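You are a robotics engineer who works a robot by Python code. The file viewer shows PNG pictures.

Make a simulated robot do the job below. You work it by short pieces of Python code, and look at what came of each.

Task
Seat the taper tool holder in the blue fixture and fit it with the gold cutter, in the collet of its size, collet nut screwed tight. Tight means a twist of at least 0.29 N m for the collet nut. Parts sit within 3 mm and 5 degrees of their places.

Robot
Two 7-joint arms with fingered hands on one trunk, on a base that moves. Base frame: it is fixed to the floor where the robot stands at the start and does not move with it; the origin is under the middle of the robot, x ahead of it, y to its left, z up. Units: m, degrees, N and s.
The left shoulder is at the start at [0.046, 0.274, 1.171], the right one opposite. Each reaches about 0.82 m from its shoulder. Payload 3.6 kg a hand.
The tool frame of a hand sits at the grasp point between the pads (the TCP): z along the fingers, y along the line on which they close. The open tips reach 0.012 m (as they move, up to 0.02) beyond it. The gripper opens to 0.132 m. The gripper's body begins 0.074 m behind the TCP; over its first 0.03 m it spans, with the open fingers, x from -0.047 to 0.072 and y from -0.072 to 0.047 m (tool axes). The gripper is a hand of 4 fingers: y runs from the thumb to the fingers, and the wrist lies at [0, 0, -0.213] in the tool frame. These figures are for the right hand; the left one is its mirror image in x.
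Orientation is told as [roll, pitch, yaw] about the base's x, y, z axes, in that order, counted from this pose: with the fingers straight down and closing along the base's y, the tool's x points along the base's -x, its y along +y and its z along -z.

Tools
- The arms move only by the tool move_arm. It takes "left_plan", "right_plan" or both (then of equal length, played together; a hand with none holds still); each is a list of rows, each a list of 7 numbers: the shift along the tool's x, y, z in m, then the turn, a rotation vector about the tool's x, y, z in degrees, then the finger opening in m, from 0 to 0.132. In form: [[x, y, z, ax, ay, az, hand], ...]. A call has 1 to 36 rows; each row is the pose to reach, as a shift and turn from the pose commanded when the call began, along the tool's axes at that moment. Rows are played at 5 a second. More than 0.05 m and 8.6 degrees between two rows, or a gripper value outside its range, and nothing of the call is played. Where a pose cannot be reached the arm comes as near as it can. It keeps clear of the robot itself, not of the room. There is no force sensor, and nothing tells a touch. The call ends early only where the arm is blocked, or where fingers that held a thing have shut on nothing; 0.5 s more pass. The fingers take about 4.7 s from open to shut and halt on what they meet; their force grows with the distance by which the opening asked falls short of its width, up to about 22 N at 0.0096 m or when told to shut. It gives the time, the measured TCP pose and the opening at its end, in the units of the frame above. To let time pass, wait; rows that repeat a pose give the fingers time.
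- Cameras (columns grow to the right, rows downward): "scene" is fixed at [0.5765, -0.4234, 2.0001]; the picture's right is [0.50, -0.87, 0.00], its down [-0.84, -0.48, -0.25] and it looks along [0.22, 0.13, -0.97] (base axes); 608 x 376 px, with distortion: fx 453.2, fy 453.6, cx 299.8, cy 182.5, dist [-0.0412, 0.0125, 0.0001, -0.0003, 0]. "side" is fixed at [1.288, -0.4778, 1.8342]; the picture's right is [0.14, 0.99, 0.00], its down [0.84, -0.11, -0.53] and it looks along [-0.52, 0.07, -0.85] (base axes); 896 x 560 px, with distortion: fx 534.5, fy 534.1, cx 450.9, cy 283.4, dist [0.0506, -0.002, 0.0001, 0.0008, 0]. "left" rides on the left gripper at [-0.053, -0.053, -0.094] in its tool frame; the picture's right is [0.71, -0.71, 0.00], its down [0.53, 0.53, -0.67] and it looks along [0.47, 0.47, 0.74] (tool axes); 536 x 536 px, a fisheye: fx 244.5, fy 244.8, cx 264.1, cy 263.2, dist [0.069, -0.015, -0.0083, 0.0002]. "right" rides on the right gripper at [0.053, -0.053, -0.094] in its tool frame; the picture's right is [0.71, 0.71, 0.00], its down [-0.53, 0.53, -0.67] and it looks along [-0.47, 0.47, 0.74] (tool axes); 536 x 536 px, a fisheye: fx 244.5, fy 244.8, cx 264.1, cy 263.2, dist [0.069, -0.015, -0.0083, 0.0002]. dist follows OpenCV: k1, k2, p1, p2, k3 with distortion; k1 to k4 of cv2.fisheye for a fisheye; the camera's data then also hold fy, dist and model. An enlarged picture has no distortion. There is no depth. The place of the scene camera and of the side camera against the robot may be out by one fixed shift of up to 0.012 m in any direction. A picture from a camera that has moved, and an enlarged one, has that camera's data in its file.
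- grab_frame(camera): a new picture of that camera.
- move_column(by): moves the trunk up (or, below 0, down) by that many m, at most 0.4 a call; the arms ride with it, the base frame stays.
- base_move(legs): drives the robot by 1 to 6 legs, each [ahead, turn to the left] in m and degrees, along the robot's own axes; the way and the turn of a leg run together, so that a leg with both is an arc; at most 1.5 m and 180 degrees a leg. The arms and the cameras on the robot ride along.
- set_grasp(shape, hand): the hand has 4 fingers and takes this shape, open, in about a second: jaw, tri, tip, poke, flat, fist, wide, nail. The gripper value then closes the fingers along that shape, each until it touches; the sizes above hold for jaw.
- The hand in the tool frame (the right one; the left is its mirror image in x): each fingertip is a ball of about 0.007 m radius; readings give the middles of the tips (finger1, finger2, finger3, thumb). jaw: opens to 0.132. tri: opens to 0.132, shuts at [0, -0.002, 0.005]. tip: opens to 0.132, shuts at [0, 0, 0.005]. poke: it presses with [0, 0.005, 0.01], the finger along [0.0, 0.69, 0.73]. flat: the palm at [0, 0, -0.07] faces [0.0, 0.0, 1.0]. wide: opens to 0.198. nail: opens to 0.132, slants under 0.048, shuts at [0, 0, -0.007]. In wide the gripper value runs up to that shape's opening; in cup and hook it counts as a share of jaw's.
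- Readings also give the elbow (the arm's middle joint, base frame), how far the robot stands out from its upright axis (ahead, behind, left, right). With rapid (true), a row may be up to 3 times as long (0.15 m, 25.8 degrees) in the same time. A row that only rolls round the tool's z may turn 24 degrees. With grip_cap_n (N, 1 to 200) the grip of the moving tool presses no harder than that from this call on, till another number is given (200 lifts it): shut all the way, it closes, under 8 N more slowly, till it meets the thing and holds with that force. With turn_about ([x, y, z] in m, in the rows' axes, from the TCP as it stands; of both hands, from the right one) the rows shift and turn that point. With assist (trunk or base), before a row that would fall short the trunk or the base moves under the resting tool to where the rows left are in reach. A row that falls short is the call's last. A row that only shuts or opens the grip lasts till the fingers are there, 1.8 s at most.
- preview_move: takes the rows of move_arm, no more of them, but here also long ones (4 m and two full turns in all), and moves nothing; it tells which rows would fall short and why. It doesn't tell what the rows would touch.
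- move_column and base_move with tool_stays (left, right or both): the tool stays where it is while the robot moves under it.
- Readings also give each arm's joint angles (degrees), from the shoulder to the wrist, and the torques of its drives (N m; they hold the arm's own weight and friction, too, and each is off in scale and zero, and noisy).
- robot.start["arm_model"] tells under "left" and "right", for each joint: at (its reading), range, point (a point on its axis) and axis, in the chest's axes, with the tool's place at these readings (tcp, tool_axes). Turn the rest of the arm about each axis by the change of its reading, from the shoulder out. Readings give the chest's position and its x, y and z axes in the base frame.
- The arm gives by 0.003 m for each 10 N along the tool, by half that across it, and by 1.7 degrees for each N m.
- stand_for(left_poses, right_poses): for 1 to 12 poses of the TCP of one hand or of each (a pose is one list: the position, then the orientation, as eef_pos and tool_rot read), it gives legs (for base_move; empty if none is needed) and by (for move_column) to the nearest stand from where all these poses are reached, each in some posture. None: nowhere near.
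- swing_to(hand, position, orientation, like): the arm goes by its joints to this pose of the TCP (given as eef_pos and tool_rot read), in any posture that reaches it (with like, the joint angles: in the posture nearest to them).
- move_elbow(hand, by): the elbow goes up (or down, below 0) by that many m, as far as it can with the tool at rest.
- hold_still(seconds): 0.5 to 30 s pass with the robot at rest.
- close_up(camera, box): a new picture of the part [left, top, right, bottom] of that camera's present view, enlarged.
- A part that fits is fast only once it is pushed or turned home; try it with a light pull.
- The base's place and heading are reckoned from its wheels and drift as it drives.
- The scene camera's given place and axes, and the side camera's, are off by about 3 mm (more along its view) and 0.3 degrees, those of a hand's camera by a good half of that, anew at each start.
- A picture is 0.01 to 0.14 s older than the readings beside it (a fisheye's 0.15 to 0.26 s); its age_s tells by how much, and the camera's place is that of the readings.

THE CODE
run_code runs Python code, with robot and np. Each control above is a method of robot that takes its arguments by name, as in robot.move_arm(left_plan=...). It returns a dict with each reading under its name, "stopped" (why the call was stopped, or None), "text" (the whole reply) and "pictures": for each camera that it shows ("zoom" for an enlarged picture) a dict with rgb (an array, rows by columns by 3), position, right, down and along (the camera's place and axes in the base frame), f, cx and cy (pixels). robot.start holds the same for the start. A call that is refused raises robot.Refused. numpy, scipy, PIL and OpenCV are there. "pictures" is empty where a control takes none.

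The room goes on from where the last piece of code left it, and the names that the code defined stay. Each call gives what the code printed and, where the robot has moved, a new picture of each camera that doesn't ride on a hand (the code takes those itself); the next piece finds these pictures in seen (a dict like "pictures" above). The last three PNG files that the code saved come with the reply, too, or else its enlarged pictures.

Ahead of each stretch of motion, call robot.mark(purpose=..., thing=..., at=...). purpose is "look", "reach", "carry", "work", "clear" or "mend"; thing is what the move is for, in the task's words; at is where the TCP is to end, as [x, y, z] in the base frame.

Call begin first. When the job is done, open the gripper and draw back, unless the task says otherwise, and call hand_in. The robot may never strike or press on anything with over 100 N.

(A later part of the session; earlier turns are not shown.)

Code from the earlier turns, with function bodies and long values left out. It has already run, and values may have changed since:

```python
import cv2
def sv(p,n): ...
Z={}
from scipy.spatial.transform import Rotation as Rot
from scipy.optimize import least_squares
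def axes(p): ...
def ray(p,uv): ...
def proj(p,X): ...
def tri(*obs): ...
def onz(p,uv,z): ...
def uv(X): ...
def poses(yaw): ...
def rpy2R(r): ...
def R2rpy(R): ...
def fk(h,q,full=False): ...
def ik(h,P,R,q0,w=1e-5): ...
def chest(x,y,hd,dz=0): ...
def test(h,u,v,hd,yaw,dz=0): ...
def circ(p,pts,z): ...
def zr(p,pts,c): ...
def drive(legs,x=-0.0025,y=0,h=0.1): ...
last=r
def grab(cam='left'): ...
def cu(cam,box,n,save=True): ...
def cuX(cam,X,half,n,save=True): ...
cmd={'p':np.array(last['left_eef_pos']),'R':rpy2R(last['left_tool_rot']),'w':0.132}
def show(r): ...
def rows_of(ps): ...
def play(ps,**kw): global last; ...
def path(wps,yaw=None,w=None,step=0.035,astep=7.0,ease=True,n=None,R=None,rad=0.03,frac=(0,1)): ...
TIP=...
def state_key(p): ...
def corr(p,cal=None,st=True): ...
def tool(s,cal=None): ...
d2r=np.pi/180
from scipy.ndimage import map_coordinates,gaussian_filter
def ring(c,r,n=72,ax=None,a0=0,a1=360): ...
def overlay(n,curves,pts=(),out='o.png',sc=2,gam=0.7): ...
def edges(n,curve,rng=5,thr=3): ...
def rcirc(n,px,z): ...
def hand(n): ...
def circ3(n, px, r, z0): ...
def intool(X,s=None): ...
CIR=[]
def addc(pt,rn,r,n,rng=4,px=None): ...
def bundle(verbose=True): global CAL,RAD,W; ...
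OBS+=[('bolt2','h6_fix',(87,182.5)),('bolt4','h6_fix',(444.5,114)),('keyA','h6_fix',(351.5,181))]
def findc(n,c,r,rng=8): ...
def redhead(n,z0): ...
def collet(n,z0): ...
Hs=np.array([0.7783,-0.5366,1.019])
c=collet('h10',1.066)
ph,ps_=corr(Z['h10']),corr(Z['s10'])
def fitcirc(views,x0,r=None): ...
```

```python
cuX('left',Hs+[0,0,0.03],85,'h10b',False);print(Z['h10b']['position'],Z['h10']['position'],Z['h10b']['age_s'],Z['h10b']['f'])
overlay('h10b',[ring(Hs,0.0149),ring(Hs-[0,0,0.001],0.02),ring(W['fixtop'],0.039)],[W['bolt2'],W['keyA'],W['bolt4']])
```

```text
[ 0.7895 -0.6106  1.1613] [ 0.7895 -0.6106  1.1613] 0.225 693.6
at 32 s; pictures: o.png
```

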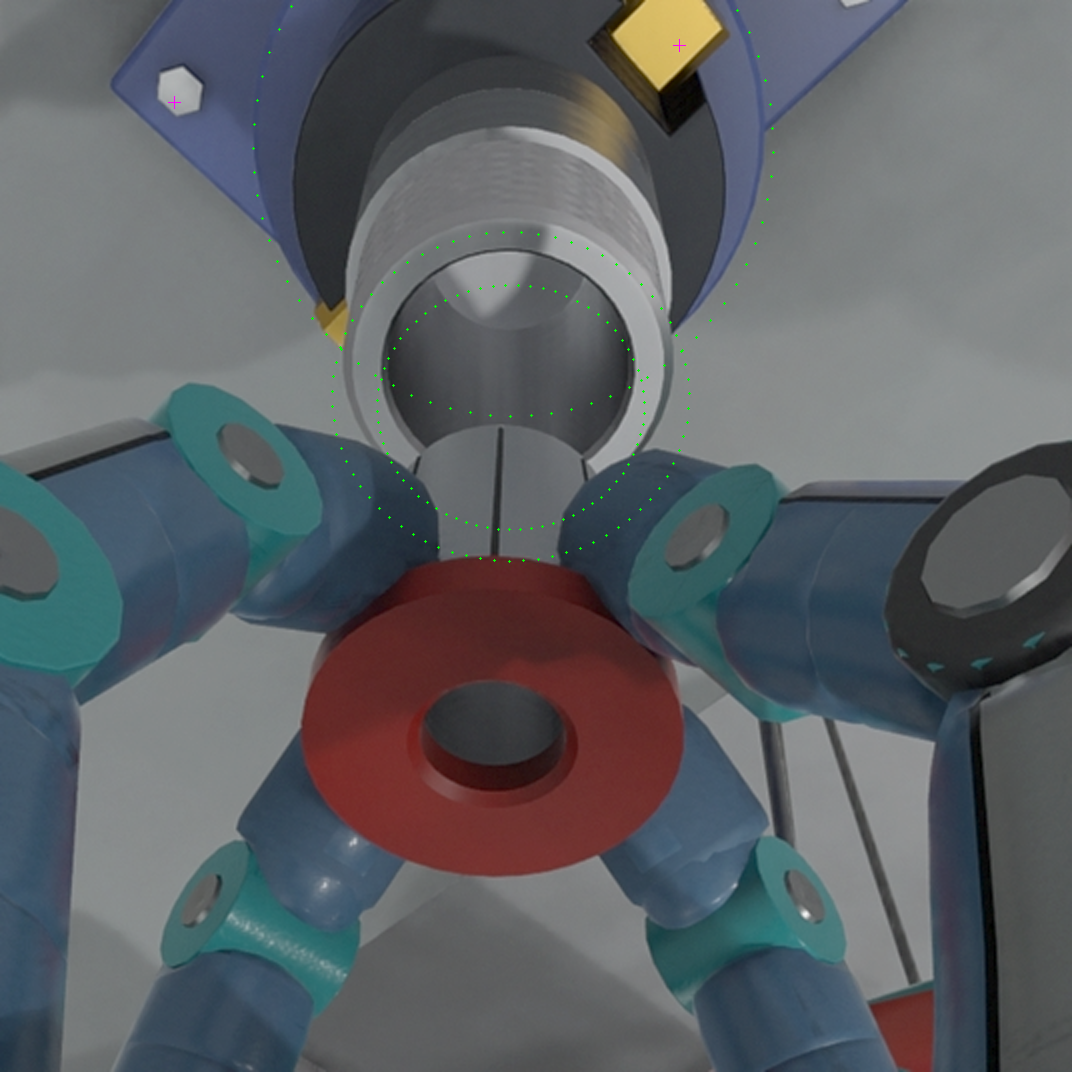

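```python
print(Z['h10']['age_s'])
def settle():
    global last
    last=robot.hold_still(seconds=0.5);show(last)
settle()
cuX('left',Hs+[0,0,0.0],100,'h11',False);cuX('side',Hs+[0,0,0.02],35,'s11')
overlay('h11',[ring(Hs,0.0149),ring(Hs-[0,0,0.001],0.02),ring(W['fixtop'],0.039)],[W['bolt2'],W['keyA'],W['bolt4']])
```

```text
0.225
t 32.5 stopped None pos [0.7791, -0.5364, 1.0681] rot [0.0, 0.1, -37.7] w 0.0249
  cmd [ 0.7783 -0.5366  1.066 ] [  0.   0. -38.] err mm [0.8 0.2 2.1]
  tips [[-0.0181, -0.0005, 0.0041], [0.0004, 0.0176, 0.0036], [0.0171, 0.0001, 0.0035], [-0.0004, -0.0158, 0.0045]]
  q [101.8, 53.7, -71.4, 116.9, -69.5, 90.6, 15.3] tau [10.74, 4.61, 5.17, 0.07, -0.1, 0.08, 0.23] chest [0.4811, -0.3055, 1.1441]
at 33 s; pictures: scene, side, s11.png, o.png
```

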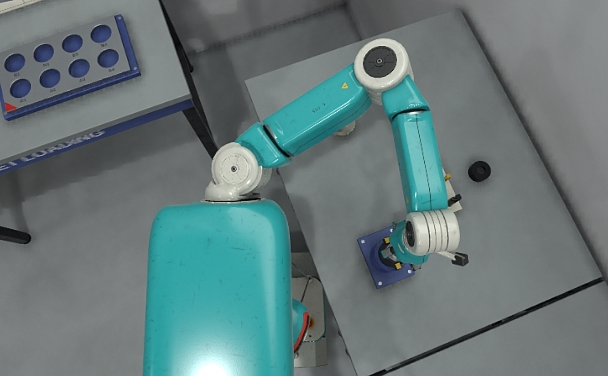

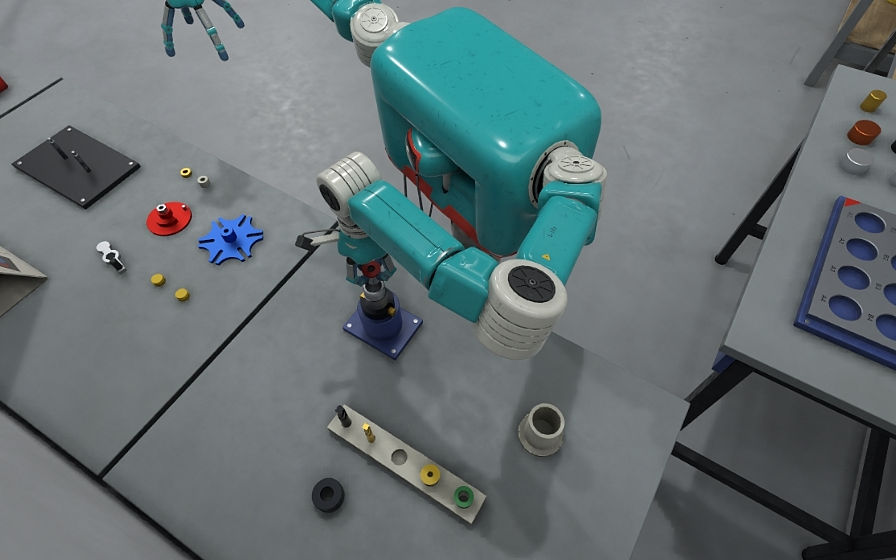

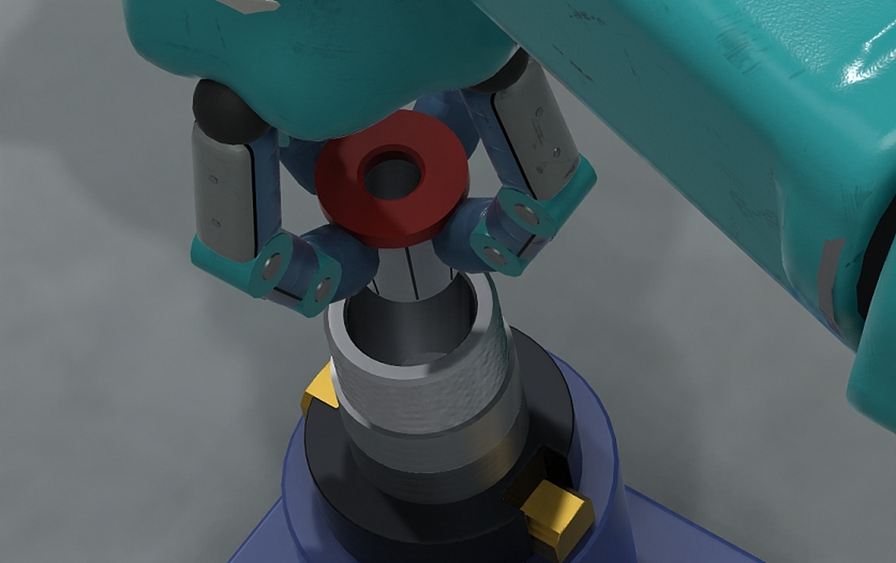

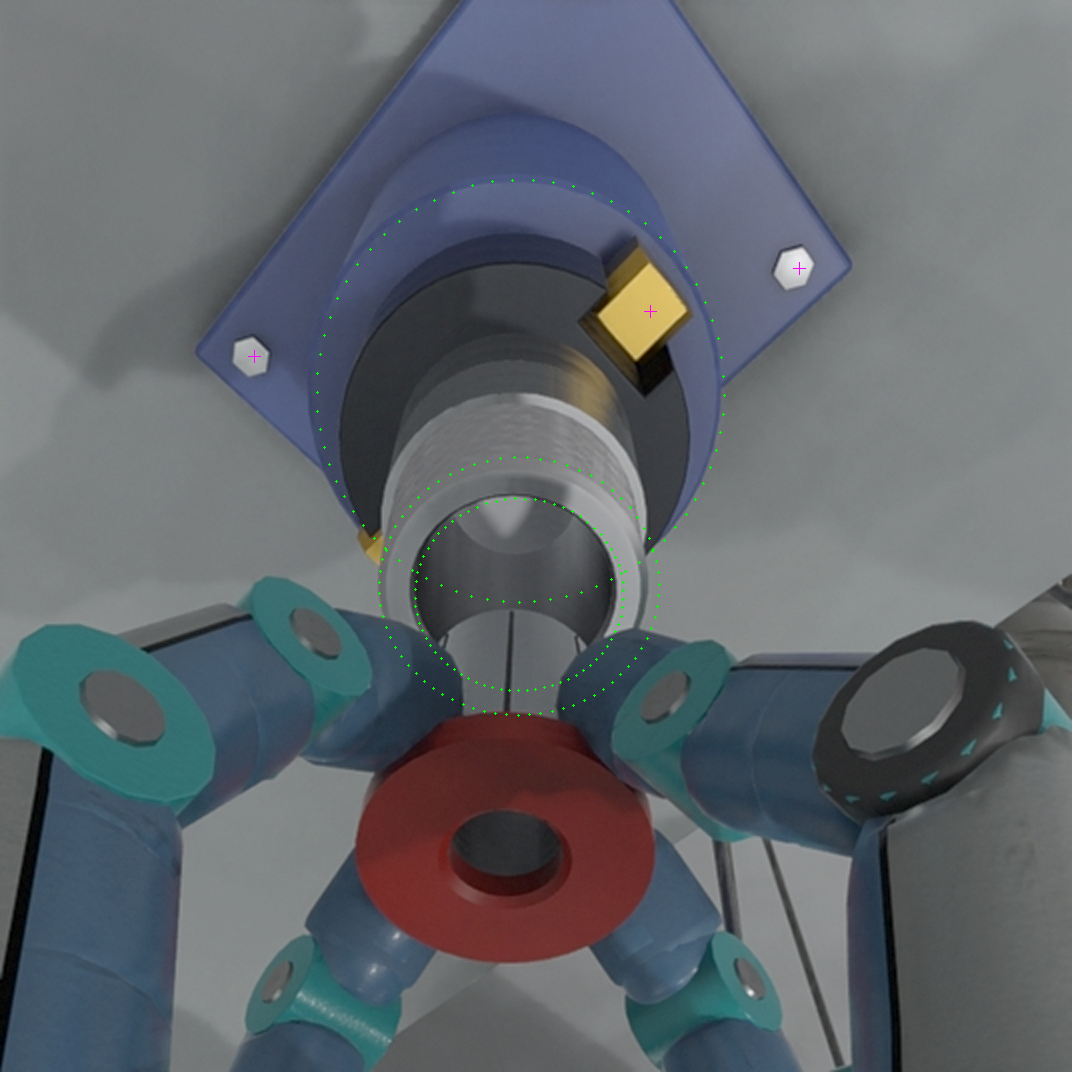

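```python
import inspect
STALE={7.1,10.0,19.8,25.9,27.4,32.0}
OBS+=[('bolt2','h11',(125,177.8)),('bolt4','h11',(396.7,133.8)),('keyA','h11',(321,155.5)),('col11','h11',(252.6,429)),('col11','s11',(392,172.8))]
W['col11']=np.array([0.7792,-0.5343,1.073])
addc('seat','hb',0.0149,'h11',px=[(205,293),(257,247),(308,293),(220,261),(294,261)]);addc('seat','hb',0.0149,'s7_fix');addc('seat','hb',0.0149,'c7_fix',3)
addc('col11','head',0.016,'h11',px=[(178,422),(253,481),(328,422),(200,461),(305,461)]);addc('col11','head',0.016,'s11',px=[(317,176),(469,172),(392,235),(400,110)])
def bundle(verbose=True):
    global CAL,W,RAD
    sts=sorted({state_key(Z[n]) for _,n,_ in OBS if Z[n]['cam']=='left'}|{state_key(Z[n]) for n,_,_ in TIP}|{state_key(Z[c[2]]) for c in CIR if Z[c[2]]['cam']=='left'})
    sig={'left':[.0015]*3+[.17*d2r]*3,'side':[.003,.003,.005]+[.3*d2r]*3,'scene':[.003,.003,.005]+[.3*d2r]*3,'common':[.015,.015,.008,.05*d2r,.05*d2r,2*d2r]}
    for s in sts: sig[s]=[.004]*3+[.2*d2r,.2*d2r,1*d2r] if s in STALE else [.0005]*3+[.1*d2r]*3
    ks=list(sig);pn=sorted({k for k,_,_ in OBS});sg=np.concatenate([sig[k] for k in ks]);rn=sorted({c[1] for c in CIR});N=len(sg)
    def un(x):
        y=x[:N]*sg;return {k:y[6*i:6*i+6] for i,k in enumerate(ks)},{k:x[N+3*i:N+3*i+3]*1e-3 for i,k in enumerate(pn)},dict(zip(rn,x[N+3*len(pn):]*1e-3))
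    names={n for _,n,_ in OBS}|{n for n,_,_ in TIP}|{c[2] for c in CIR}
    def f(x):
        cal,P,Rd=un(x);cc={n:corr(Z[n],cal) for n in names};r=[x[:N]]
        for k,n,q in OBS: r.append((proj(cc[n],P[k])[0]-q)/1.2)
        for n,i,q in TIP:
            s=Z[n]['state'];Pp,Rr=tool(s,None if (s['time'] in STALE and Z[n]['cam']!='left') else cal);X=Pp+Rr@np.array(s['left_fingertips'][i]);dd=(X-cc[n]['position'])@cc[n]['along']
            r.append((proj(cc[n],X)[0]-q)*dd/cc[n]['f']/0.001)
        for k,rk,n,px in CIR:
            p=cc[n];d=np.c_[(px[:,0]-p['cx'])/p['f'],(px[:,1]-p['cy'])/p['f'],np.ones(len(px))]@axes(p).T;t=(P[k][2]-p['position'][2])/d[:,2]
            X=p['position']+d*t[:,None];r.append((np.linalg.norm(X[:,:2]-P[k][:2],axis=1)-Rd[rk])*p['f']/t/1.2)
        r.append([(P[a][2]-P[b][2])/0.0002 for a,b in [('bolt1','bolt2'),('bolt2','bolt3'),('bolt3','bolt4'),('red','yellow'),('yellow','green')]])
        return np.concatenate(r)
    x0=np.r_[np.zeros(N),np.concatenate([(W[k] if k in W else tri(*[(corr(Z[n]),q) for kk,n,q in OBS if kk==k])[0])*1e3 for k in pn]),[15]*len(rn)]
    s=least_squares(f,x0,method='lm');CAL,W,RAD=un(s.x);cov=np.linalg.inv(s.jac.T@s.jac);sd=np.sqrt(np.diag(cov))
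    if verbose:
        for k in ks: print(k,(CAL[k][:3]*1e3).round(2),(CAL[k][3:]/d2r).round(2))
        for i,k in enumerate(pn): print(k,W[k],sd[N+3*i:N+3*i+3].round(2))
        rr=s.fun[N:N+2*len(OBS+TIP)].reshape(-1,2);print(RAD)
        print('rms',np.sqrt((rr**2).mean()),np.sqrt((s.fun[N+2*len(OBS+TIP):]**2).mean()),[(o[:2],r.round(1)) for o,r in zip(OBS+TIP,rr) if np.abs(r).max()>1.5])
bundle();print((W['seat']-W['col11'])*1e3)
```

```text
seat hb h11 [ 779.27 -537.17   14.74] 0.019 49
seat hb s7_fix [ 778.14 -536.84   14.95] 0.01 72
seat hb c7_fix [ 777.99 -536.66   14.97] 0.007 70
col11 head h11 [ 779.26 -532.33   14.09] 0.061 19
col11 head s11 [ 778.31 -534.15   16.39] 0.042 34
left [ 1.71 -0.37 -1.59] [-0.35 -0.14  0.13]
side [ 2.28 -1.3  -0.13] [-0.06 -0.55  0.31]
scene [2.03 0.67 5.18] [0.03 0.04 0.32]
common [ 2.28 14.03 -8.89] [-0.02 -0.    0.73]
4.6 [-0.04  0.72 -0.66] [-0.03  0.03  0.07]
7.1 [-0.3   0.12 -3.84] [-0.1  -0.15 -0.  ]
10.0 [-2.03 -0.71 -1.01] [-0.25 -0.2  -0.11]
13.3 [-0.1   0.43 -0.43] [ 0.1  -0.06 -0.07]
19.8 [0.9  0.61 0.41] [ 0.    0.09 -0.08]
21.3 [ 0.62  0.39 -0.11] [ 0.   -0.02 -0.01]
25.9 [-0.28  1.5   2.77] [-0.35 -0.19 -0.04]
32.5 [-0.34 -1.42  1.57] [ 0.35  0.09 -0.02]
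black [ 0.9747 -0.6104  0.952 ] [0.57 0.57 1.08]
bolt1 [ 0.7759 -0.603   0.8748] [0.58 0.61 0.86]
bolt2 [ 0.8435 -0.5191  0.8749] [0.52 0.54 0.85]
bolt3 [ 0.7831 -0.4707  0.8748] [0.6  0.55 0.86]
bolt4 [ 0.7151 -0.5544  0.8748] [0.57 0.61 0.88]
col11 [ 0.7794 -0.5324  1.0726] [0.47 0.45 0.68]
fixtop [ 0.7794 -0.5366  0.9456] [0.47 0.49 0.78]
gold [ 1.0095 -0.5678  0.9518] [0.52 0.53 0.83]
goldbase [ 1.0095 -0.5681  0.8813] [0.58 0.59 1.03]
green [ 1.1276 -0.4209  0.9046] [0.65 0.64 0.91]
holdtop [ 1.0333 -0.2679  1.0129] [0.49 0.5  0.89]
keyA [ 0.7598 -0.5611  0.9577] [0.49 0.51 0.8 ]
keyB [ 0.7988 -0.5125  0.9578] [0.49 0.49 0.81]
nut [ 1.0918 -0.6438  0.8881] [0.64 0.67 0.99]
rackc1 [ 0.9785 -0.6454  0.8804] [0.63 0.65 1.08]
red [ 1.0469 -0.5215  0.9047] [0.52 0.53 0.86]
seat [ 0.7791 -0.5365  1.0173] [0.45 0.45 0.71]
yellow [ 1.0873 -0.4713  0.9046] [0.62 0.61 0.88]
{'fb': np.float64(0.02433030683979104), 'hb': np.float64(0.014935871845392407), 'head': np.float64(0.015884434786516362), 'nb': np.float64(0.011213425676664468)}
rms 0.7925467149825673 1.2477649771407742 [(('seat', 's7_fix'), array([-1.7,  0.7])), (('keyA', 'h11'), array([-0.1,  1.7])), (('col11', 'h11'), array([0.3, 4.7])), (('h2_tips', 0), array([2.8, 1.6])), (('h2_tips', 1), array([ 1.6, -1.3])), (('h2_tips', 2), array([-1. , -1.6])), (('s0_hand', 1), array([-2.3, -0.5]))]
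[ -0.2781  -4.0925 -55.2809]
at 33 s; pictures: none, as the robot has not moved
```

```python
CIR=[c for c in CIR if c[0]!='col11']
bundle();print((W['seat']-W['col11'])*1e3)
```

```text
left [2.15 0.24 0.88] [-0.13 -0.14  0.09]
side [ 0.57 -1.15 -0.64] [ 0.06 -0.18 -0.03]
scene [ 0.74 -0.21  4.99] [ 0.   -0.22  0.25]
common [ 4.15  9.21 -6.28] [0.   0.01 0.66]
4.6 [0.06 0.24 0.01] [ 0.05 -0.   -0.  ]
7.1 [-0.11 -1.3  -2.68] [ 0.09 -0.13 -0.03]
10.0 [-0.65 -0.71  1.13] [-0.06  0.05 -0.03]
13.3 [-0.17  0.21 -0.02] [ 0.02  0.01 -0.06]
19.8 [ 0.97 -0.2   0.85] [ 0.04  0.07 -0.02]
21.3 [ 0.62 -0.12 -0.14] [-0.02 -0.03 -0.  ]
25.9 [1.69 0.73 4.2 ] [ 0.   -0.01 -0.02]
32.5 [-0.5  -0.22  0.27] [-0.03  0.01  0.01]
black [ 0.9749 -0.6107  0.9513] [0.57 0.57 1.09]
bolt1 [ 0.7757 -0.6028  0.8744] [0.58 0.61 0.87]
bolt2 [ 0.8429 -0.5188  0.8744] [0.52 0.54 0.85]
bolt3 [ 0.7824 -0.4703  0.8744] [0.61 0.56 0.87]
bolt4 [ 0.715  -0.5542  0.8744] [0.57 0.61 0.88]
col11 [ 0.7791 -0.5338  1.0727] [0.51 0.5  0.77]
fixtop [ 0.779  -0.5367  0.9455] [0.47 0.49 0.78]
gold [ 1.0095 -0.5678  0.9509] [0.52 0.53 0.84]
goldbase [ 1.0095 -0.5678  0.8803] [0.59 0.59 1.04]
green [ 1.1277 -0.4203  0.9036] [0.66 0.64 0.91]
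holdtop [ 1.0331 -0.2675  1.014 ] [0.49 0.5  0.9 ]
keyA [ 0.7596 -0.561   0.958 ] [0.49 0.51 0.81]
keyB [ 0.7983 -0.5126  0.9577] [0.49 0.5  0.82]
nut [ 1.0922 -0.6436  0.8868] [0.64 0.67 1.  ]
rackc1 [ 0.9786 -0.6453  0.8792] [0.64 0.65 1.09]
red [ 1.047  -0.5212  0.9037] [0.53 0.53 0.87]
seat [ 0.7789 -0.5368  1.0184] [0.45 0.45 0.72]
yellow [ 1.0874 -0.4709  0.9037] [0.62 0.61 0.89]
{'fb': np.float64(0.02431015828062172), 'hb': np.float64(0.014858017778100314), 'head': np.float64(0.016143624396055108), 'nb': np.float64(0.011237034773049166)}
rms 0.5076610785687355 0.290666413868622 []
[ -0.1208  -2.9627 -54.2569]
at 33 s; pictures: none, as the robot has not moved
```

```python
ps=path([[0.7784,-0.5396,1.056],[0.7784,-0.5396,1.0305]],step=0.009,rad=0.004)
play(ps)
robot.mark(purpose='clear',thing='red 12 mm collet',at=[0.7784,-0.5396,1.0305])
play([(cmd['p'],cmd['R'],0.046)])
cuX('left',Hs+[0,0,0.0],100,'h12');cuX('side',Hs+[0,0,0.0],35,'s12')
```

```text
t 33.8 stopped None pos [0.7778, -0.5372, 1.0308] rot [0.0, 0.1, -37.7] w 0.0249
  cmd [ 0.7784 -0.5396  1.0305] [  0.   0. -38.] err mm [-0.6  2.4  0.3]
  tips [[-0.0181, -0.0005, 0.0041], [0.0004, 0.0176, 0.0036], [0.0171, 0.0001, 0.0035], [-0.0004, -0.0158, 0.0045]]
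  q [98.3, 52.3, -73.7, 118.3, -74.2, 87.7, 16.3] tau [10.93, 4.15, 5.1, 0.92, -0.18, -0.01, 0.3] chest [0.4813, -0.3048, 1.1441]
  TEXT ["left joints allow a turn about the tool's z of: [190.0, -160.0]"]
t 35.1 stopped None pos [0.7776, -0.5371, 1.0305] rot [0.0, 0.1, -37.7] w 0.047
  cmd [ 0.7784 -0.5396  1.0305] [  0.   0. -38.] err mm [-0.8  2.5  0. ]
  tips [[-0.0309, -0.0002, 0.0051], [0.0001, 0.0296, 0.0049], [0.0292, -0.0007, 0.0055], [0.0004, -0.03, 0.0049]]
  q [98.3, 52.3, -73.7, 118.4, -74.3, 87.7, 16.4] tau [11.04, 4.57, 4.8, 0.7, -0.08, 0.06, 0.23] chest [0.4812, -0.3047, 1.1442]
  TEXT ["left joints allow a turn about the tool's z of: [190.0, -160.0]"]
at 35 s; pictures: scene, side, h12.png, s12.png
```

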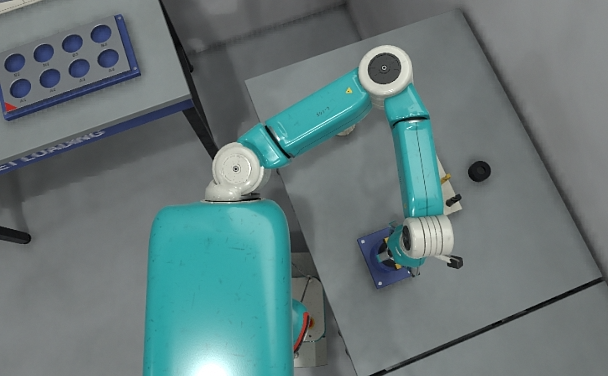

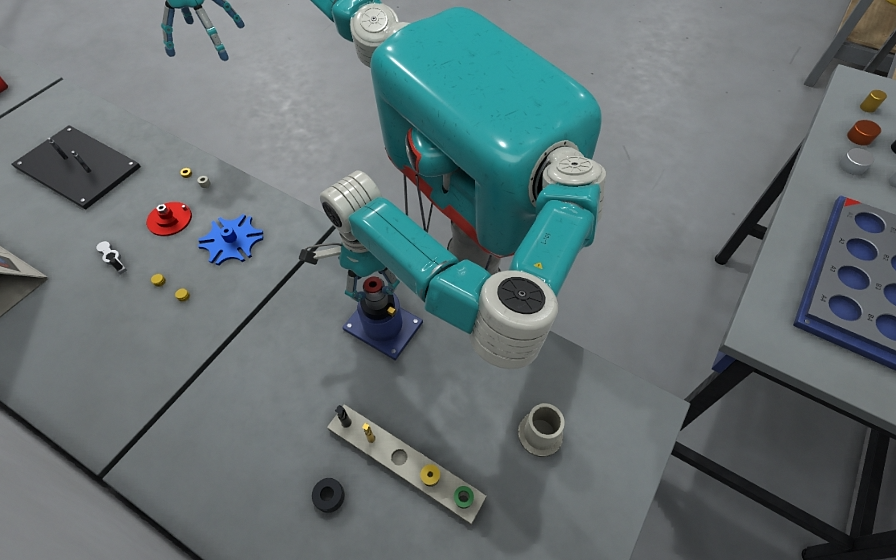

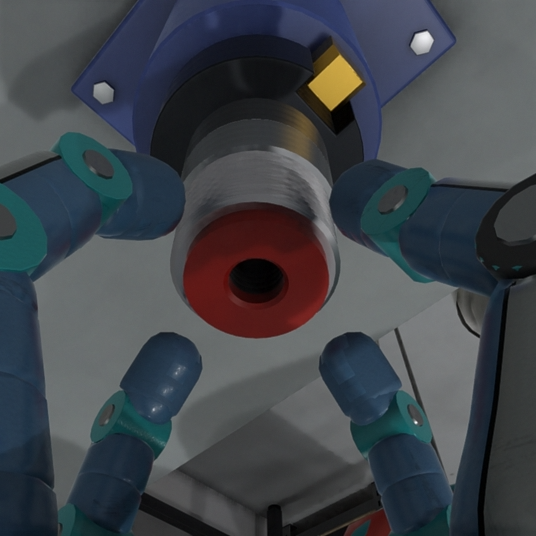

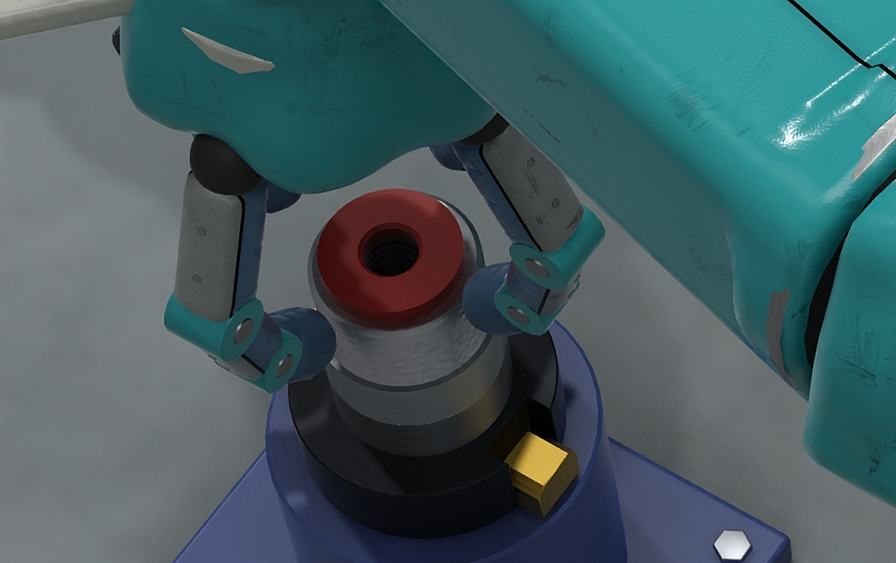

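```python
OBS+=[('bolt2','h12',(103.5,92)),('bolt4','h12',(421.5,42)),('keyA','h12',(335,82)),('col','h12',(255.7,283.5)),('col','s12',(390.5,249.5))]
print(tri((corr(Z['h12']),(255.7,283.5)),(corr(Z['s12']),(390.5,249.5))),collet('h12',1.025))
G=W['gold']
robot.mark(purpose='reach',thing='gold cutter',at=[float(G[0]),float(G[1]),0.925])
play(path([[0.7784,-0.5390,1.075],[G[0]-0.0003,G[1]-0.001,1.02],[G[0]-0.0003,G[1]-0.001,0.9245]],yaw=6.3,w=0.032,step=0.028,frac=(0.15,0.7),rad=0.025))
settle()
cuX('left',G-[0,0,0.03],100,'h13');cuX('scene',G-[0,0,0.03],32,'c13');cuX('left',W['nut'],45,'h13_nut')
```

```text
(array([ 0.7788, -0.5371,  1.0226]), [np.float64(0.25), np.float64(0.25)]) [ 0.779  -0.5374  1.0229]
t 38.9 stopped None pos [1.0085, -0.5688, 0.9248] rot [-0.1, 0.2, 6.2] w 0.0308
  cmd [ 1.0092 -0.5688  0.9245] [0.  0.  6.3] err mm [-0.7  0.   0.3]
  tips [[-0.0229, -0.0001, 0.0054], [-0.0008, 0.0225, 0.0051], [0.0226, -0.0005, 0.0061], [-0.0003, -0.0232, 0.0057]]
  q [82.6, 62.9, -81.8, 90.2, -83.8, 79.6, 17.3] tau [12.15, 5.61, 5.16, 1.58, -0.16, 0.0, 0.29] chest [0.4814, -0.3049, 1.1438]
  TEXT ["left joints allow a turn about the tool's z of: [190.0, -150.0]"]
t 39.4 stopped None pos [1.0083, -0.5689, 0.9252] rot [0.0, 0.3, 6.0] w 0.0308
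  cmd [ 1.0092 -0.5688  0.9245] [0.  0.  6.3] err mm [-0.9 -0.1  0.7]
  tips [[-0.0229, -0.0001, 0.0054], [-0.0008, 0.0225, 0.0051], [0.0226, -0.0005, 0.0061], [-0.0003, -0.0232, 0.0057]]
  q [82.6, 62.9, -81.8, 90.2, -83.8, 79.6, 17.3] tau [12.73, 6.18, 5.28, 1.4, -0.06, 0.09, 0.23] chest [0.4813, -0.3048, 1.1438]
at 39 s; pictures: scene, side, h13.png, c13.png, h13_nut.png
```

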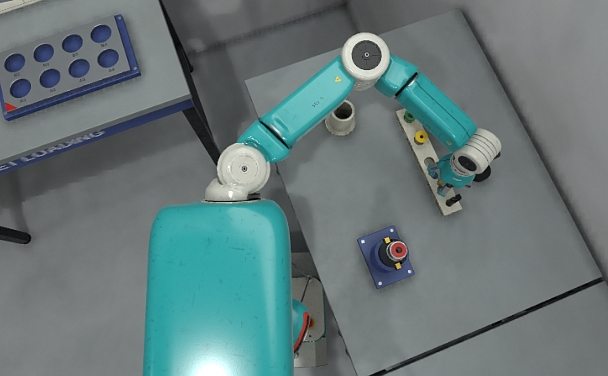

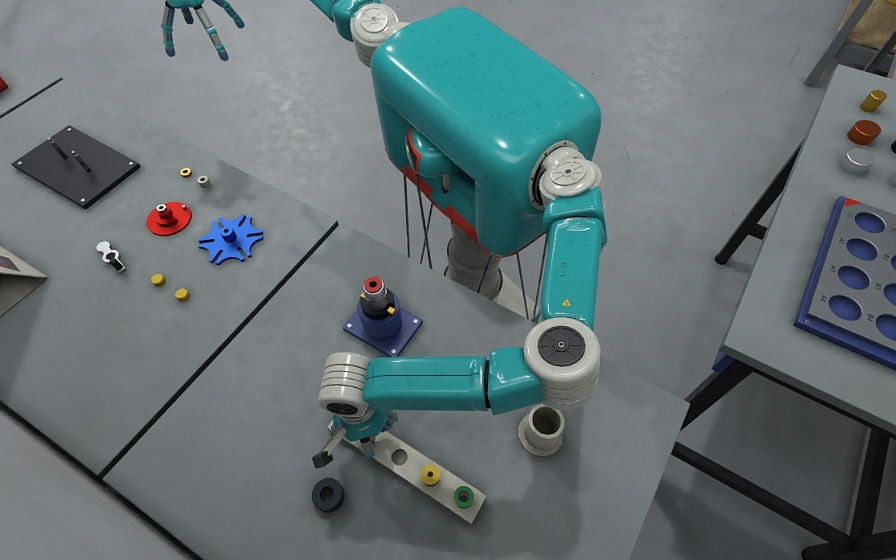

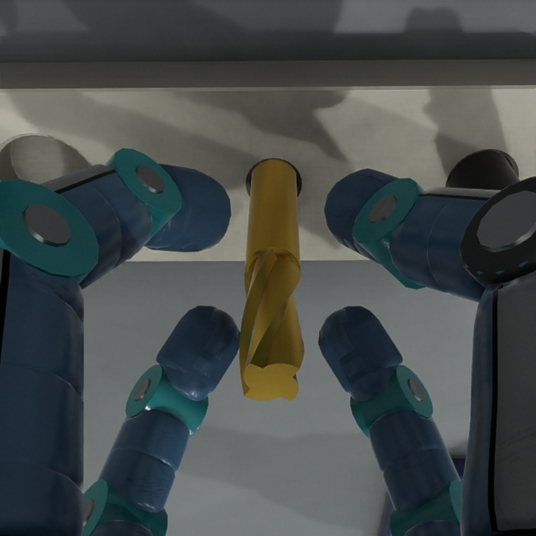

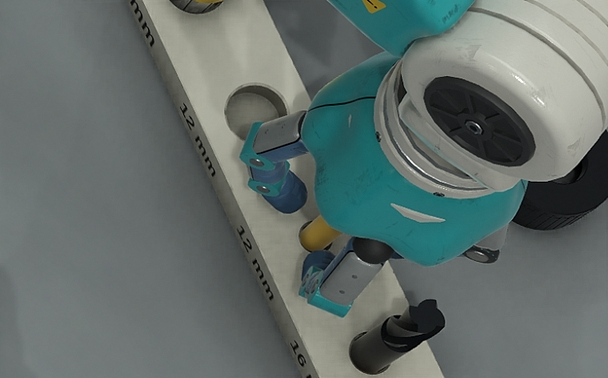

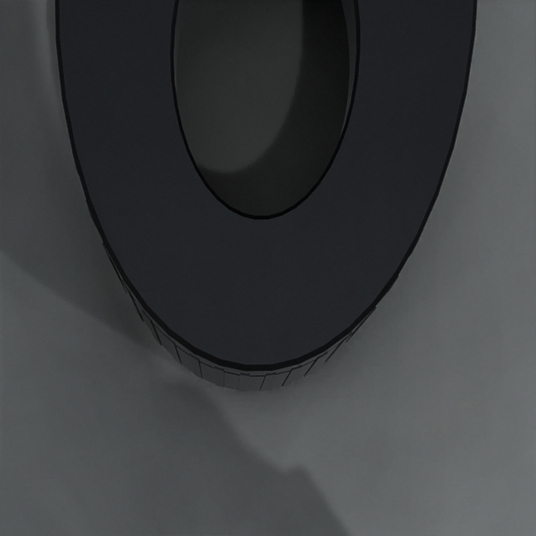

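```python
p=corr(Z['h13']);print(onz(p,(271,382),0.9509),onz(p,(274,181),0.880))
OBS+=[('gold','h13',(271,382))]
play([(cmd['p']+[0.0007,0.0008,-0.0035],cmd['R'],0.028),(cmd['p']+[0.0007,0.0008,-0.0035],cmd['R'],0.004)],grip_cap_n=15)
cuX('left',G-[0,0,0.03],100,'h14')
```

```text
[ 1.008  -0.5694  0.9509] [ 1.0084 -0.5699  0.88  ]
t 41.2 stopped None pos [1.0086, -0.5679, 0.9225] rot [0.0, 0.2, 6.2] w 0.0071
  cmd [ 1.0099 -0.568   0.921 ] [0.  0.  6.3] err mm [-1.3  0.1  1.5]
  tips [[-0.0122, 0.0004, 0.0057], [-0.0003, 0.012, 0.0048], [0.0084, 0.0, 0.0047], [-0.0005, -0.0094, 0.0048]]
  q [82.2, 62.9, -81.9, 90.3, -84.0, 79.2, 17.2] tau [12.42, 5.72, 5.44, 1.46, -0.06, 0.13, 0.23] chest [0.4813, -0.3048, 1.1438]
  TEXT ["left joints allow a turn about the tool's z of: [190.0, -150.0]"]
at 41 s; pictures: scene, side, h14.png
```

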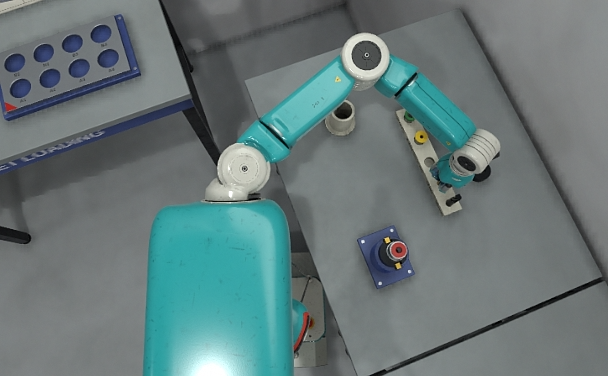

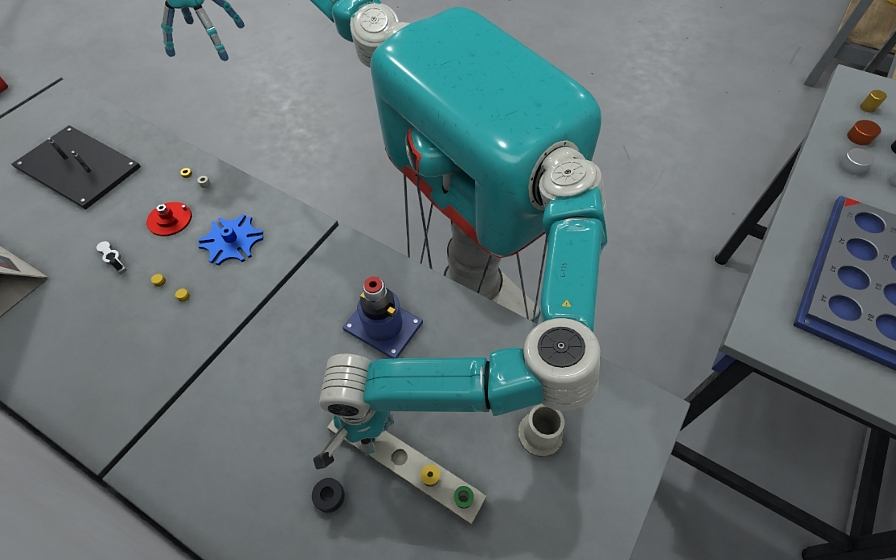

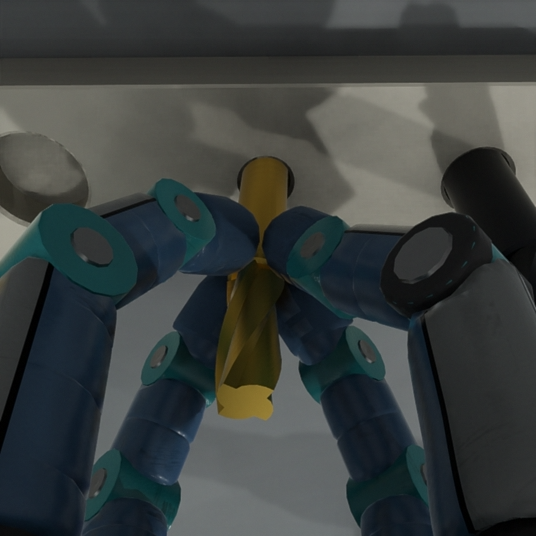

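```python
Ct=np.array([0.7789,-0.5369,1.0227])
robot.mark(purpose='carry',thing='gold cutter',at=[0.7789,-0.5369,1.04])
play(path([[1.0095,-0.568,1.03],[0.83,-0.543,1.11],[Ct[0],Ct[1],1.11],[Ct[0],Ct[1],1.092]],yaw=-38,step=0.026,frac=(0.3,0.9),rad=0.035))
settle()
cuX('left',Ct+[0,0,0.055],110,'h15');cuX('side',Ct+[0,0,0.04],35,'s15');cuX('scene',Ct+[0,0,0.02],32,'c15')
```

```text
t 45.2 stopped None pos [0.7779, -0.5365, 1.093] rot [-0.1, 0.0, -38.2] w 0.008
  cmd [ 0.7789 -0.5369  1.092 ] [  0.   0. -38.] err mm [-1.   0.4  1. ]
  tips [[-0.0102, -0.0005, 0.0052], [-0.0001, 0.0112, 0.0049], [0.0096, 0.0003, 0.0041], [-0.0002, -0.0073, 0.0053]]
  q [104.2, 53.8, -69.7, 114.6, -66.6, 93.1, 14.1] tau [10.59, 3.99, 4.89, 0.1, -0.08, 0.03, 0.25] chest [0.482, -0.305, 1.1429]
  TEXT ["left joints allow a turn about the tool's z of: [190.0, -200.0]"]
t 45.7 stopped None pos [0.7778, -0.5365, 1.0932] rot [-0.1, 0.1, -38.2] w 0.0085
  cmd [ 0.7789 -0.5369  1.092 ] [  0.   0. -38.] err mm [-1.1  0.4  1.2]
  tips [[-0.0118, 0.0005, 0.0044], [-0.0007, 0.0112, 0.004], [0.0096, 0.0003, 0.0041], [-0.0002, -0.0073, 0.0053]]
  q [104.2, 53.8, -69.6, 114.6, -66.5, 93.1, 14.1] tau [10.91, 4.7, 4.97, -0.06, -0.1, 0.09, 0.23] chest [0.4818, -0.3049, 1.1429]
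at 46 s; pictures: scene, side, h15.png, s15.png, c15.png
```

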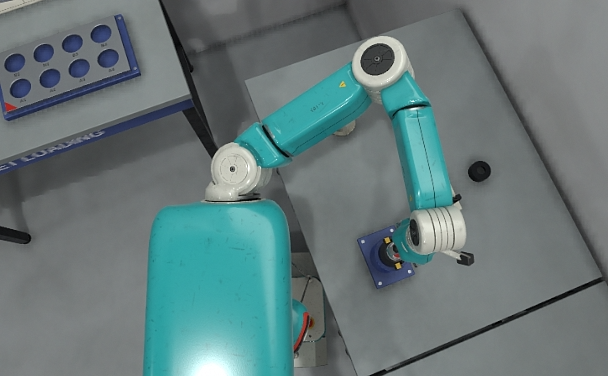

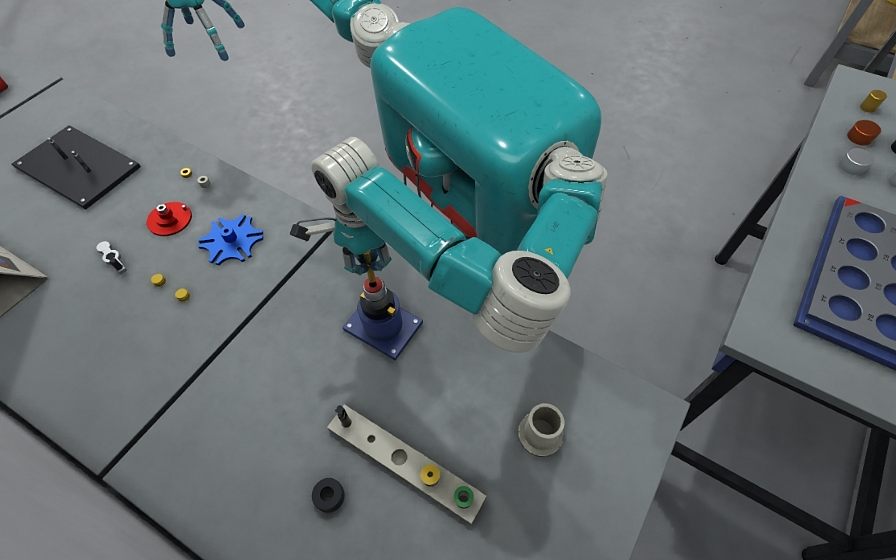

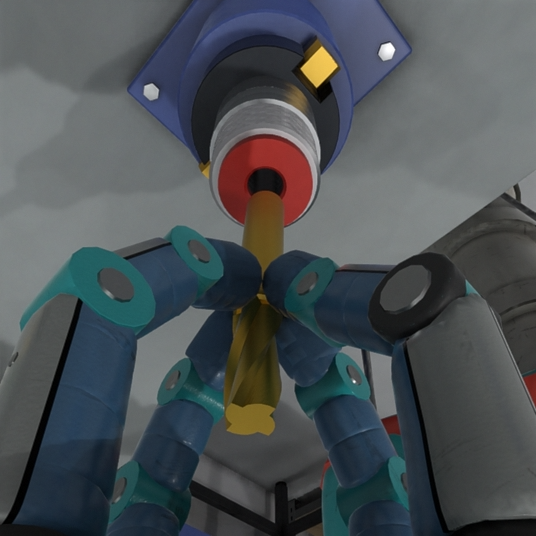

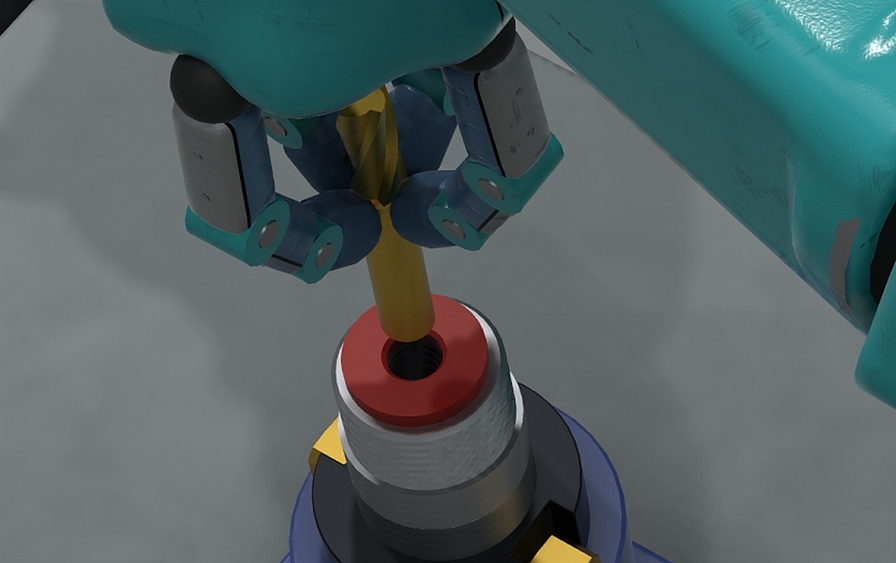

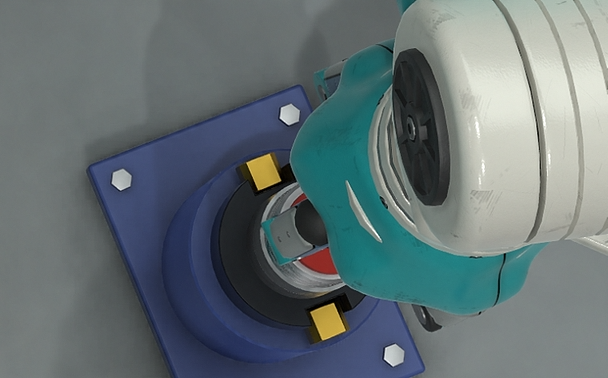

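```python
cuX('left',Ct+[0,0,0.025],45,'h15b');cuX('left',Ct+[0,0,0.088],45,'h15c')
im=Z['s15']['rgb'][70:400,300:520];sv(cv2.resize((255*(im/255.)**0.7).astype(np.uint8),None,fx=3,fy=3,interpolation=cv2.INTER_CUBIC),'o.png')
```

```text
at 46 s; pictures: h15b.png, h15c.png, o.png
```

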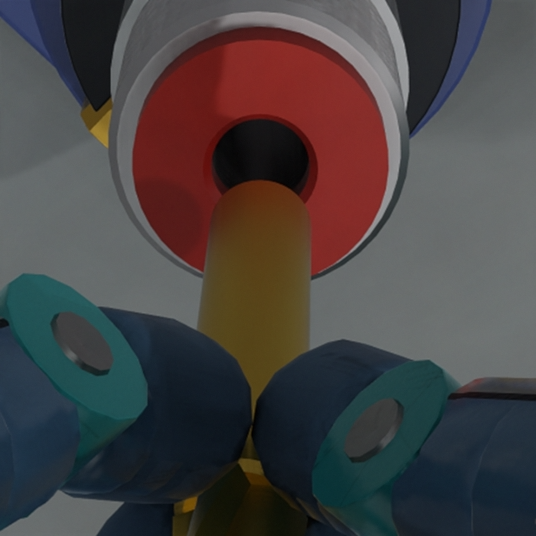

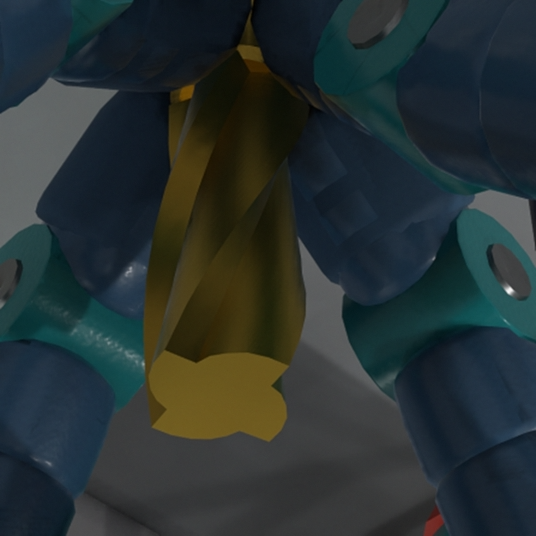

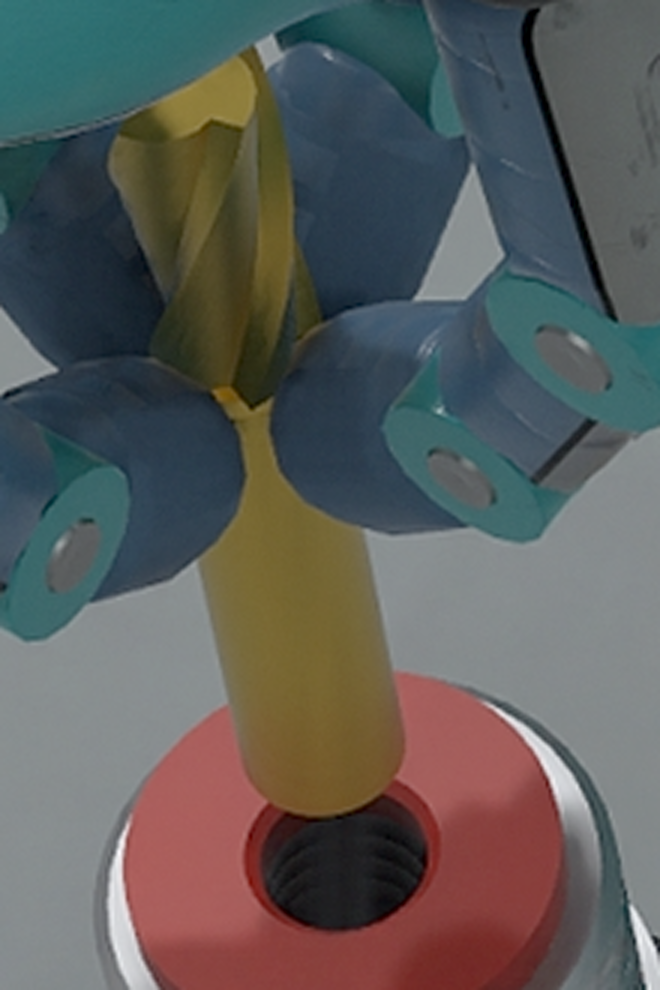

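```python
W['col']=Ct.copy()
OBS+=[('bolt2','h15',(151.3,92.3)),('bolt4','h15',(386.7,51.5)),('keyA','h15',(319,67.5))]
addc('col','head',0.016,'h15b',px=[(133,165),(388,165),(260,39),(170,250),(350,250)]);addc('col','head',0.016,'s15',px=[(342,357),(487,354),(415,416),(440,295)]);addc('col','head',0.016,'h12',px=[(183,277),(328,277),(256,337)])
bundle(False);print(W['col'],W['seat'],W['fixtop'],CAL[45.7][:3]*1e3,CAL['left'][:3]*1e3)
def o2s(q): return (300+(q[0]+.5)/3-.5,70+(q[1]+.5)/3-.5)
def fitcyl(sil,arc,top,x0):
    def f(x):
        b=x[:3];a=np.array([x[3],x[4],1]);a/=np.linalg.norm(a);r=[]
        for p,q in sil:
            o,d=ray(p,q);n=np.cross(d,a);n/=np.linalg.norm(n);r.append(abs((o-b)@n)-x[6])
        for p,q in arc:
            o,d=ray(p,q);X=o+d*((b-o)@a)/(d@a);r.append(np.linalg.norm(X-b)-x[6])
        for p,q,w in top:
            o,d=ray(p,q);r+=list(w*np.cross(b+a*x[5]-o,d))
        return np.array(r)*1e3
    s=least_squares(f,x0,x_scale=[1e-3]*3+[.01,.01,1e-3,1e-3]);return s.x,s.fun
ps_,pb,pc=corr(Z['s15']),corr(Z['h15b']),corr(Z['h15c'])
x,e=fitcyl([(ps_,o2s(q)) for q in [(199,565),(228,700),(243,768),(366,535),(397,675),(405,730),(321,318)]]+[(pb,q) for q in [(197,330),(203,270),(209,225),(310,345),(311,280),(311,230)]],
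 [(ps_,o2s(q)) for q in [(270,802),(325,818),(380,795)]]+[(pb,q) for q in [(260,180),(225,193),(296,193)]],[(pc,(218,396),1),(ps_,o2s((178,72)),0.3)],[0.779,-0.537,1.04,0,0,0.08,0.006])
print(x,e.round(2));print('tilt deg',np.degrees(x[3:5]),'bottom - collet',(x[:3]-W['col'])*1e3);cut=x
print(proj(pb,W['col']),proj(ps_,W['col']))
```

```text
col head h15b [ 778.08 -538.04   16.06] 0.015 59
col head s15 [ 778.5  -537.13   16.16] 0.028 52
col head h12 [ 778.97 -537.23   16.17] 0.022 68
[ 0.7787 -0.5375  1.0231] [ 0.779  -0.5372  1.0186] [ 0.779  -0.5372  0.9457] [0.3548 0.5257 0.458 ] [1.8066 0.2677 0.5751]
[ 0.7785 -0.5369  1.0374  0.0257  0.014   0.0865  0.006 ] [-0.07  0.07  0.12 -0.02  0.11 -0.13 -0.   -0.13  0.05  0.02  0.02  0.06 -0.    0.04  0.17 -0.01 -0.15 -0.14 -0.   -0.04 -0.06 -0.06 -0.01  0.18
 -0.01]
tilt deg [1.4703 0.8011] bottom - collet [-0.1907  0.5712 14.2737]
[[259.901  170.1203]] [[413.7335 353.5594]]
at 46 s; pictures: none, as the robot has not moved
```

```python
a=np.array([cut[3],cut[4],1]);a/=np.linalg.norm(a);Rr=Rot.from_rotvec(np.cross(a,[0,0,1])).as_matrix()
P,R=tool(last,CAL);bt=R.T@(cut[:3]-P);at_=R.T@a
newP=W['col']+[0,0,0.003]+Rr@(P-cut[:3]);print((newP-P)*1e3)
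play(path([cmd['p']+newP-P],R=Rr@cmd['R'],n=4));settle()
cuX('left',Ct+[0,0,0.015],45,'h16b');cuX('left',Ct+[0,0,0.077],45,'h16c',False);cuX('side',Ct+[0,0,0.04],35,'s16')
def autocut(nh,ns):
    P,R=tool(last);b=P+R@bt;a=R@at_;sil=[];arc=[]
    for n in (nh,ns):
        p=corr(Z[n])
        x,e=rcirc(n,edges(n,ring(W['col'],RAD['head']),9 if n==nh else 3),W['col'][2]);x,e=rcirc(n,edges(n,ring([x[0],x[1],W['col'][2]],x[2]),3),W['col'][2]);print(n,'collet',x*1e3,e)
        im=Z[n]['rgb'].astype(float);g=gaussian_filter((im[:,:,1]-im[:,:,2])/(im[:,:,1]+im[:,:,2]+10),0.7)
        for s in np.linspace(0.004,0.022,5):
            q=proj(p,b+a*s)[0];y=int(round(q[1]));row=g[y];i=int(q[0]);th=0.3*row[i]
            l=i
            while row[l]>th: l-=1
            r=i
            while row[r]>th: r+=1
            sil+=[(p,(l+.5,y)),(p,(r-.5,y))]
    return sil,b,a
sil,b,a=autocut('h16b','s16');print([s[1] for s in sil],b,a)
sv(Z['h16c'],'o.png')
```

```text
[ -1.2526  -1.3576 -11.2938]
t 47.2 stopped None pos [0.7779, -0.5382, 1.0817] rot [1.3, -0.5, -38.1] w 0.008
  cmd [ 0.7776 -0.5383  1.0807] [  1.54  -0.67 -38.01] err mm [0.3 0.1 1. ]
  tips [[-0.0118, 0.0005, 0.0044], [0.0006, 0.0117, 0.0046], [0.0098, 0.0003, 0.0052], [-0.0002, -0.0073, 0.0053]]
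  q [103.7, 52.6, -70.9, 114.7, -67.8, 93.2, 14.8] tau [10.38, 4.06, 4.79, 0.42, -0.19, 0.0, 0.28] chest [0.4819, -0.3049, 1.1429]
  TEXT ["left joints allow a turn about the tool's z of: [190.0, -200.0]"]
t 47.7 stopped None pos [0.7777, -0.5381, 1.0812] rot [1.3, -0.5, -38.1] w 0.0083
  cmd [ 0.7776 -0.5383  1.0807] [  1.54  -0.67 -38.01] err mm [0.1 0.2 0.5]
  tips [[-0.0118, 0.0005, 0.0044], [-0.0004, 0.0104, 0.0043], [0.0089, 0.0, 0.0044], [-0.0002, -0.0073, 0.0053]]
  q [103.7, 52.6, -70.9, 114.8, -67.9, 93.2, 14.8] tau [10.87, 4.08, 4.9, 0.09, -0.1, 0.1, 0.22] chest [0.4819, -0.3049, 1.1429]
h16b collet [ 778.3434 -537.1468   16.0726] 0.02
s16 collet [ 778.6937 -537.5043   16.1529] 0.056
[(200.5, 226), (301.5, 226), (199.5, 245), (302.5, 245), (197.5, 265), (299.5, 265), (195.5, 286), (299.5, 286), (192.5, 307), (298.5, 307), (383.5, 343), (439.5, 343), (381.5, 332), (435.5, 332), (378.5, 321), (433.5, 321), (376.5, 310), (430.5, 310), (373.5, 299), (428.5, 299)] [ 0.7794 -0.5384  1.0249] [0.0026 0.0019 1.    ]
at 48 s; pictures: scene, side, h16b.png, s16.png, o.png
```

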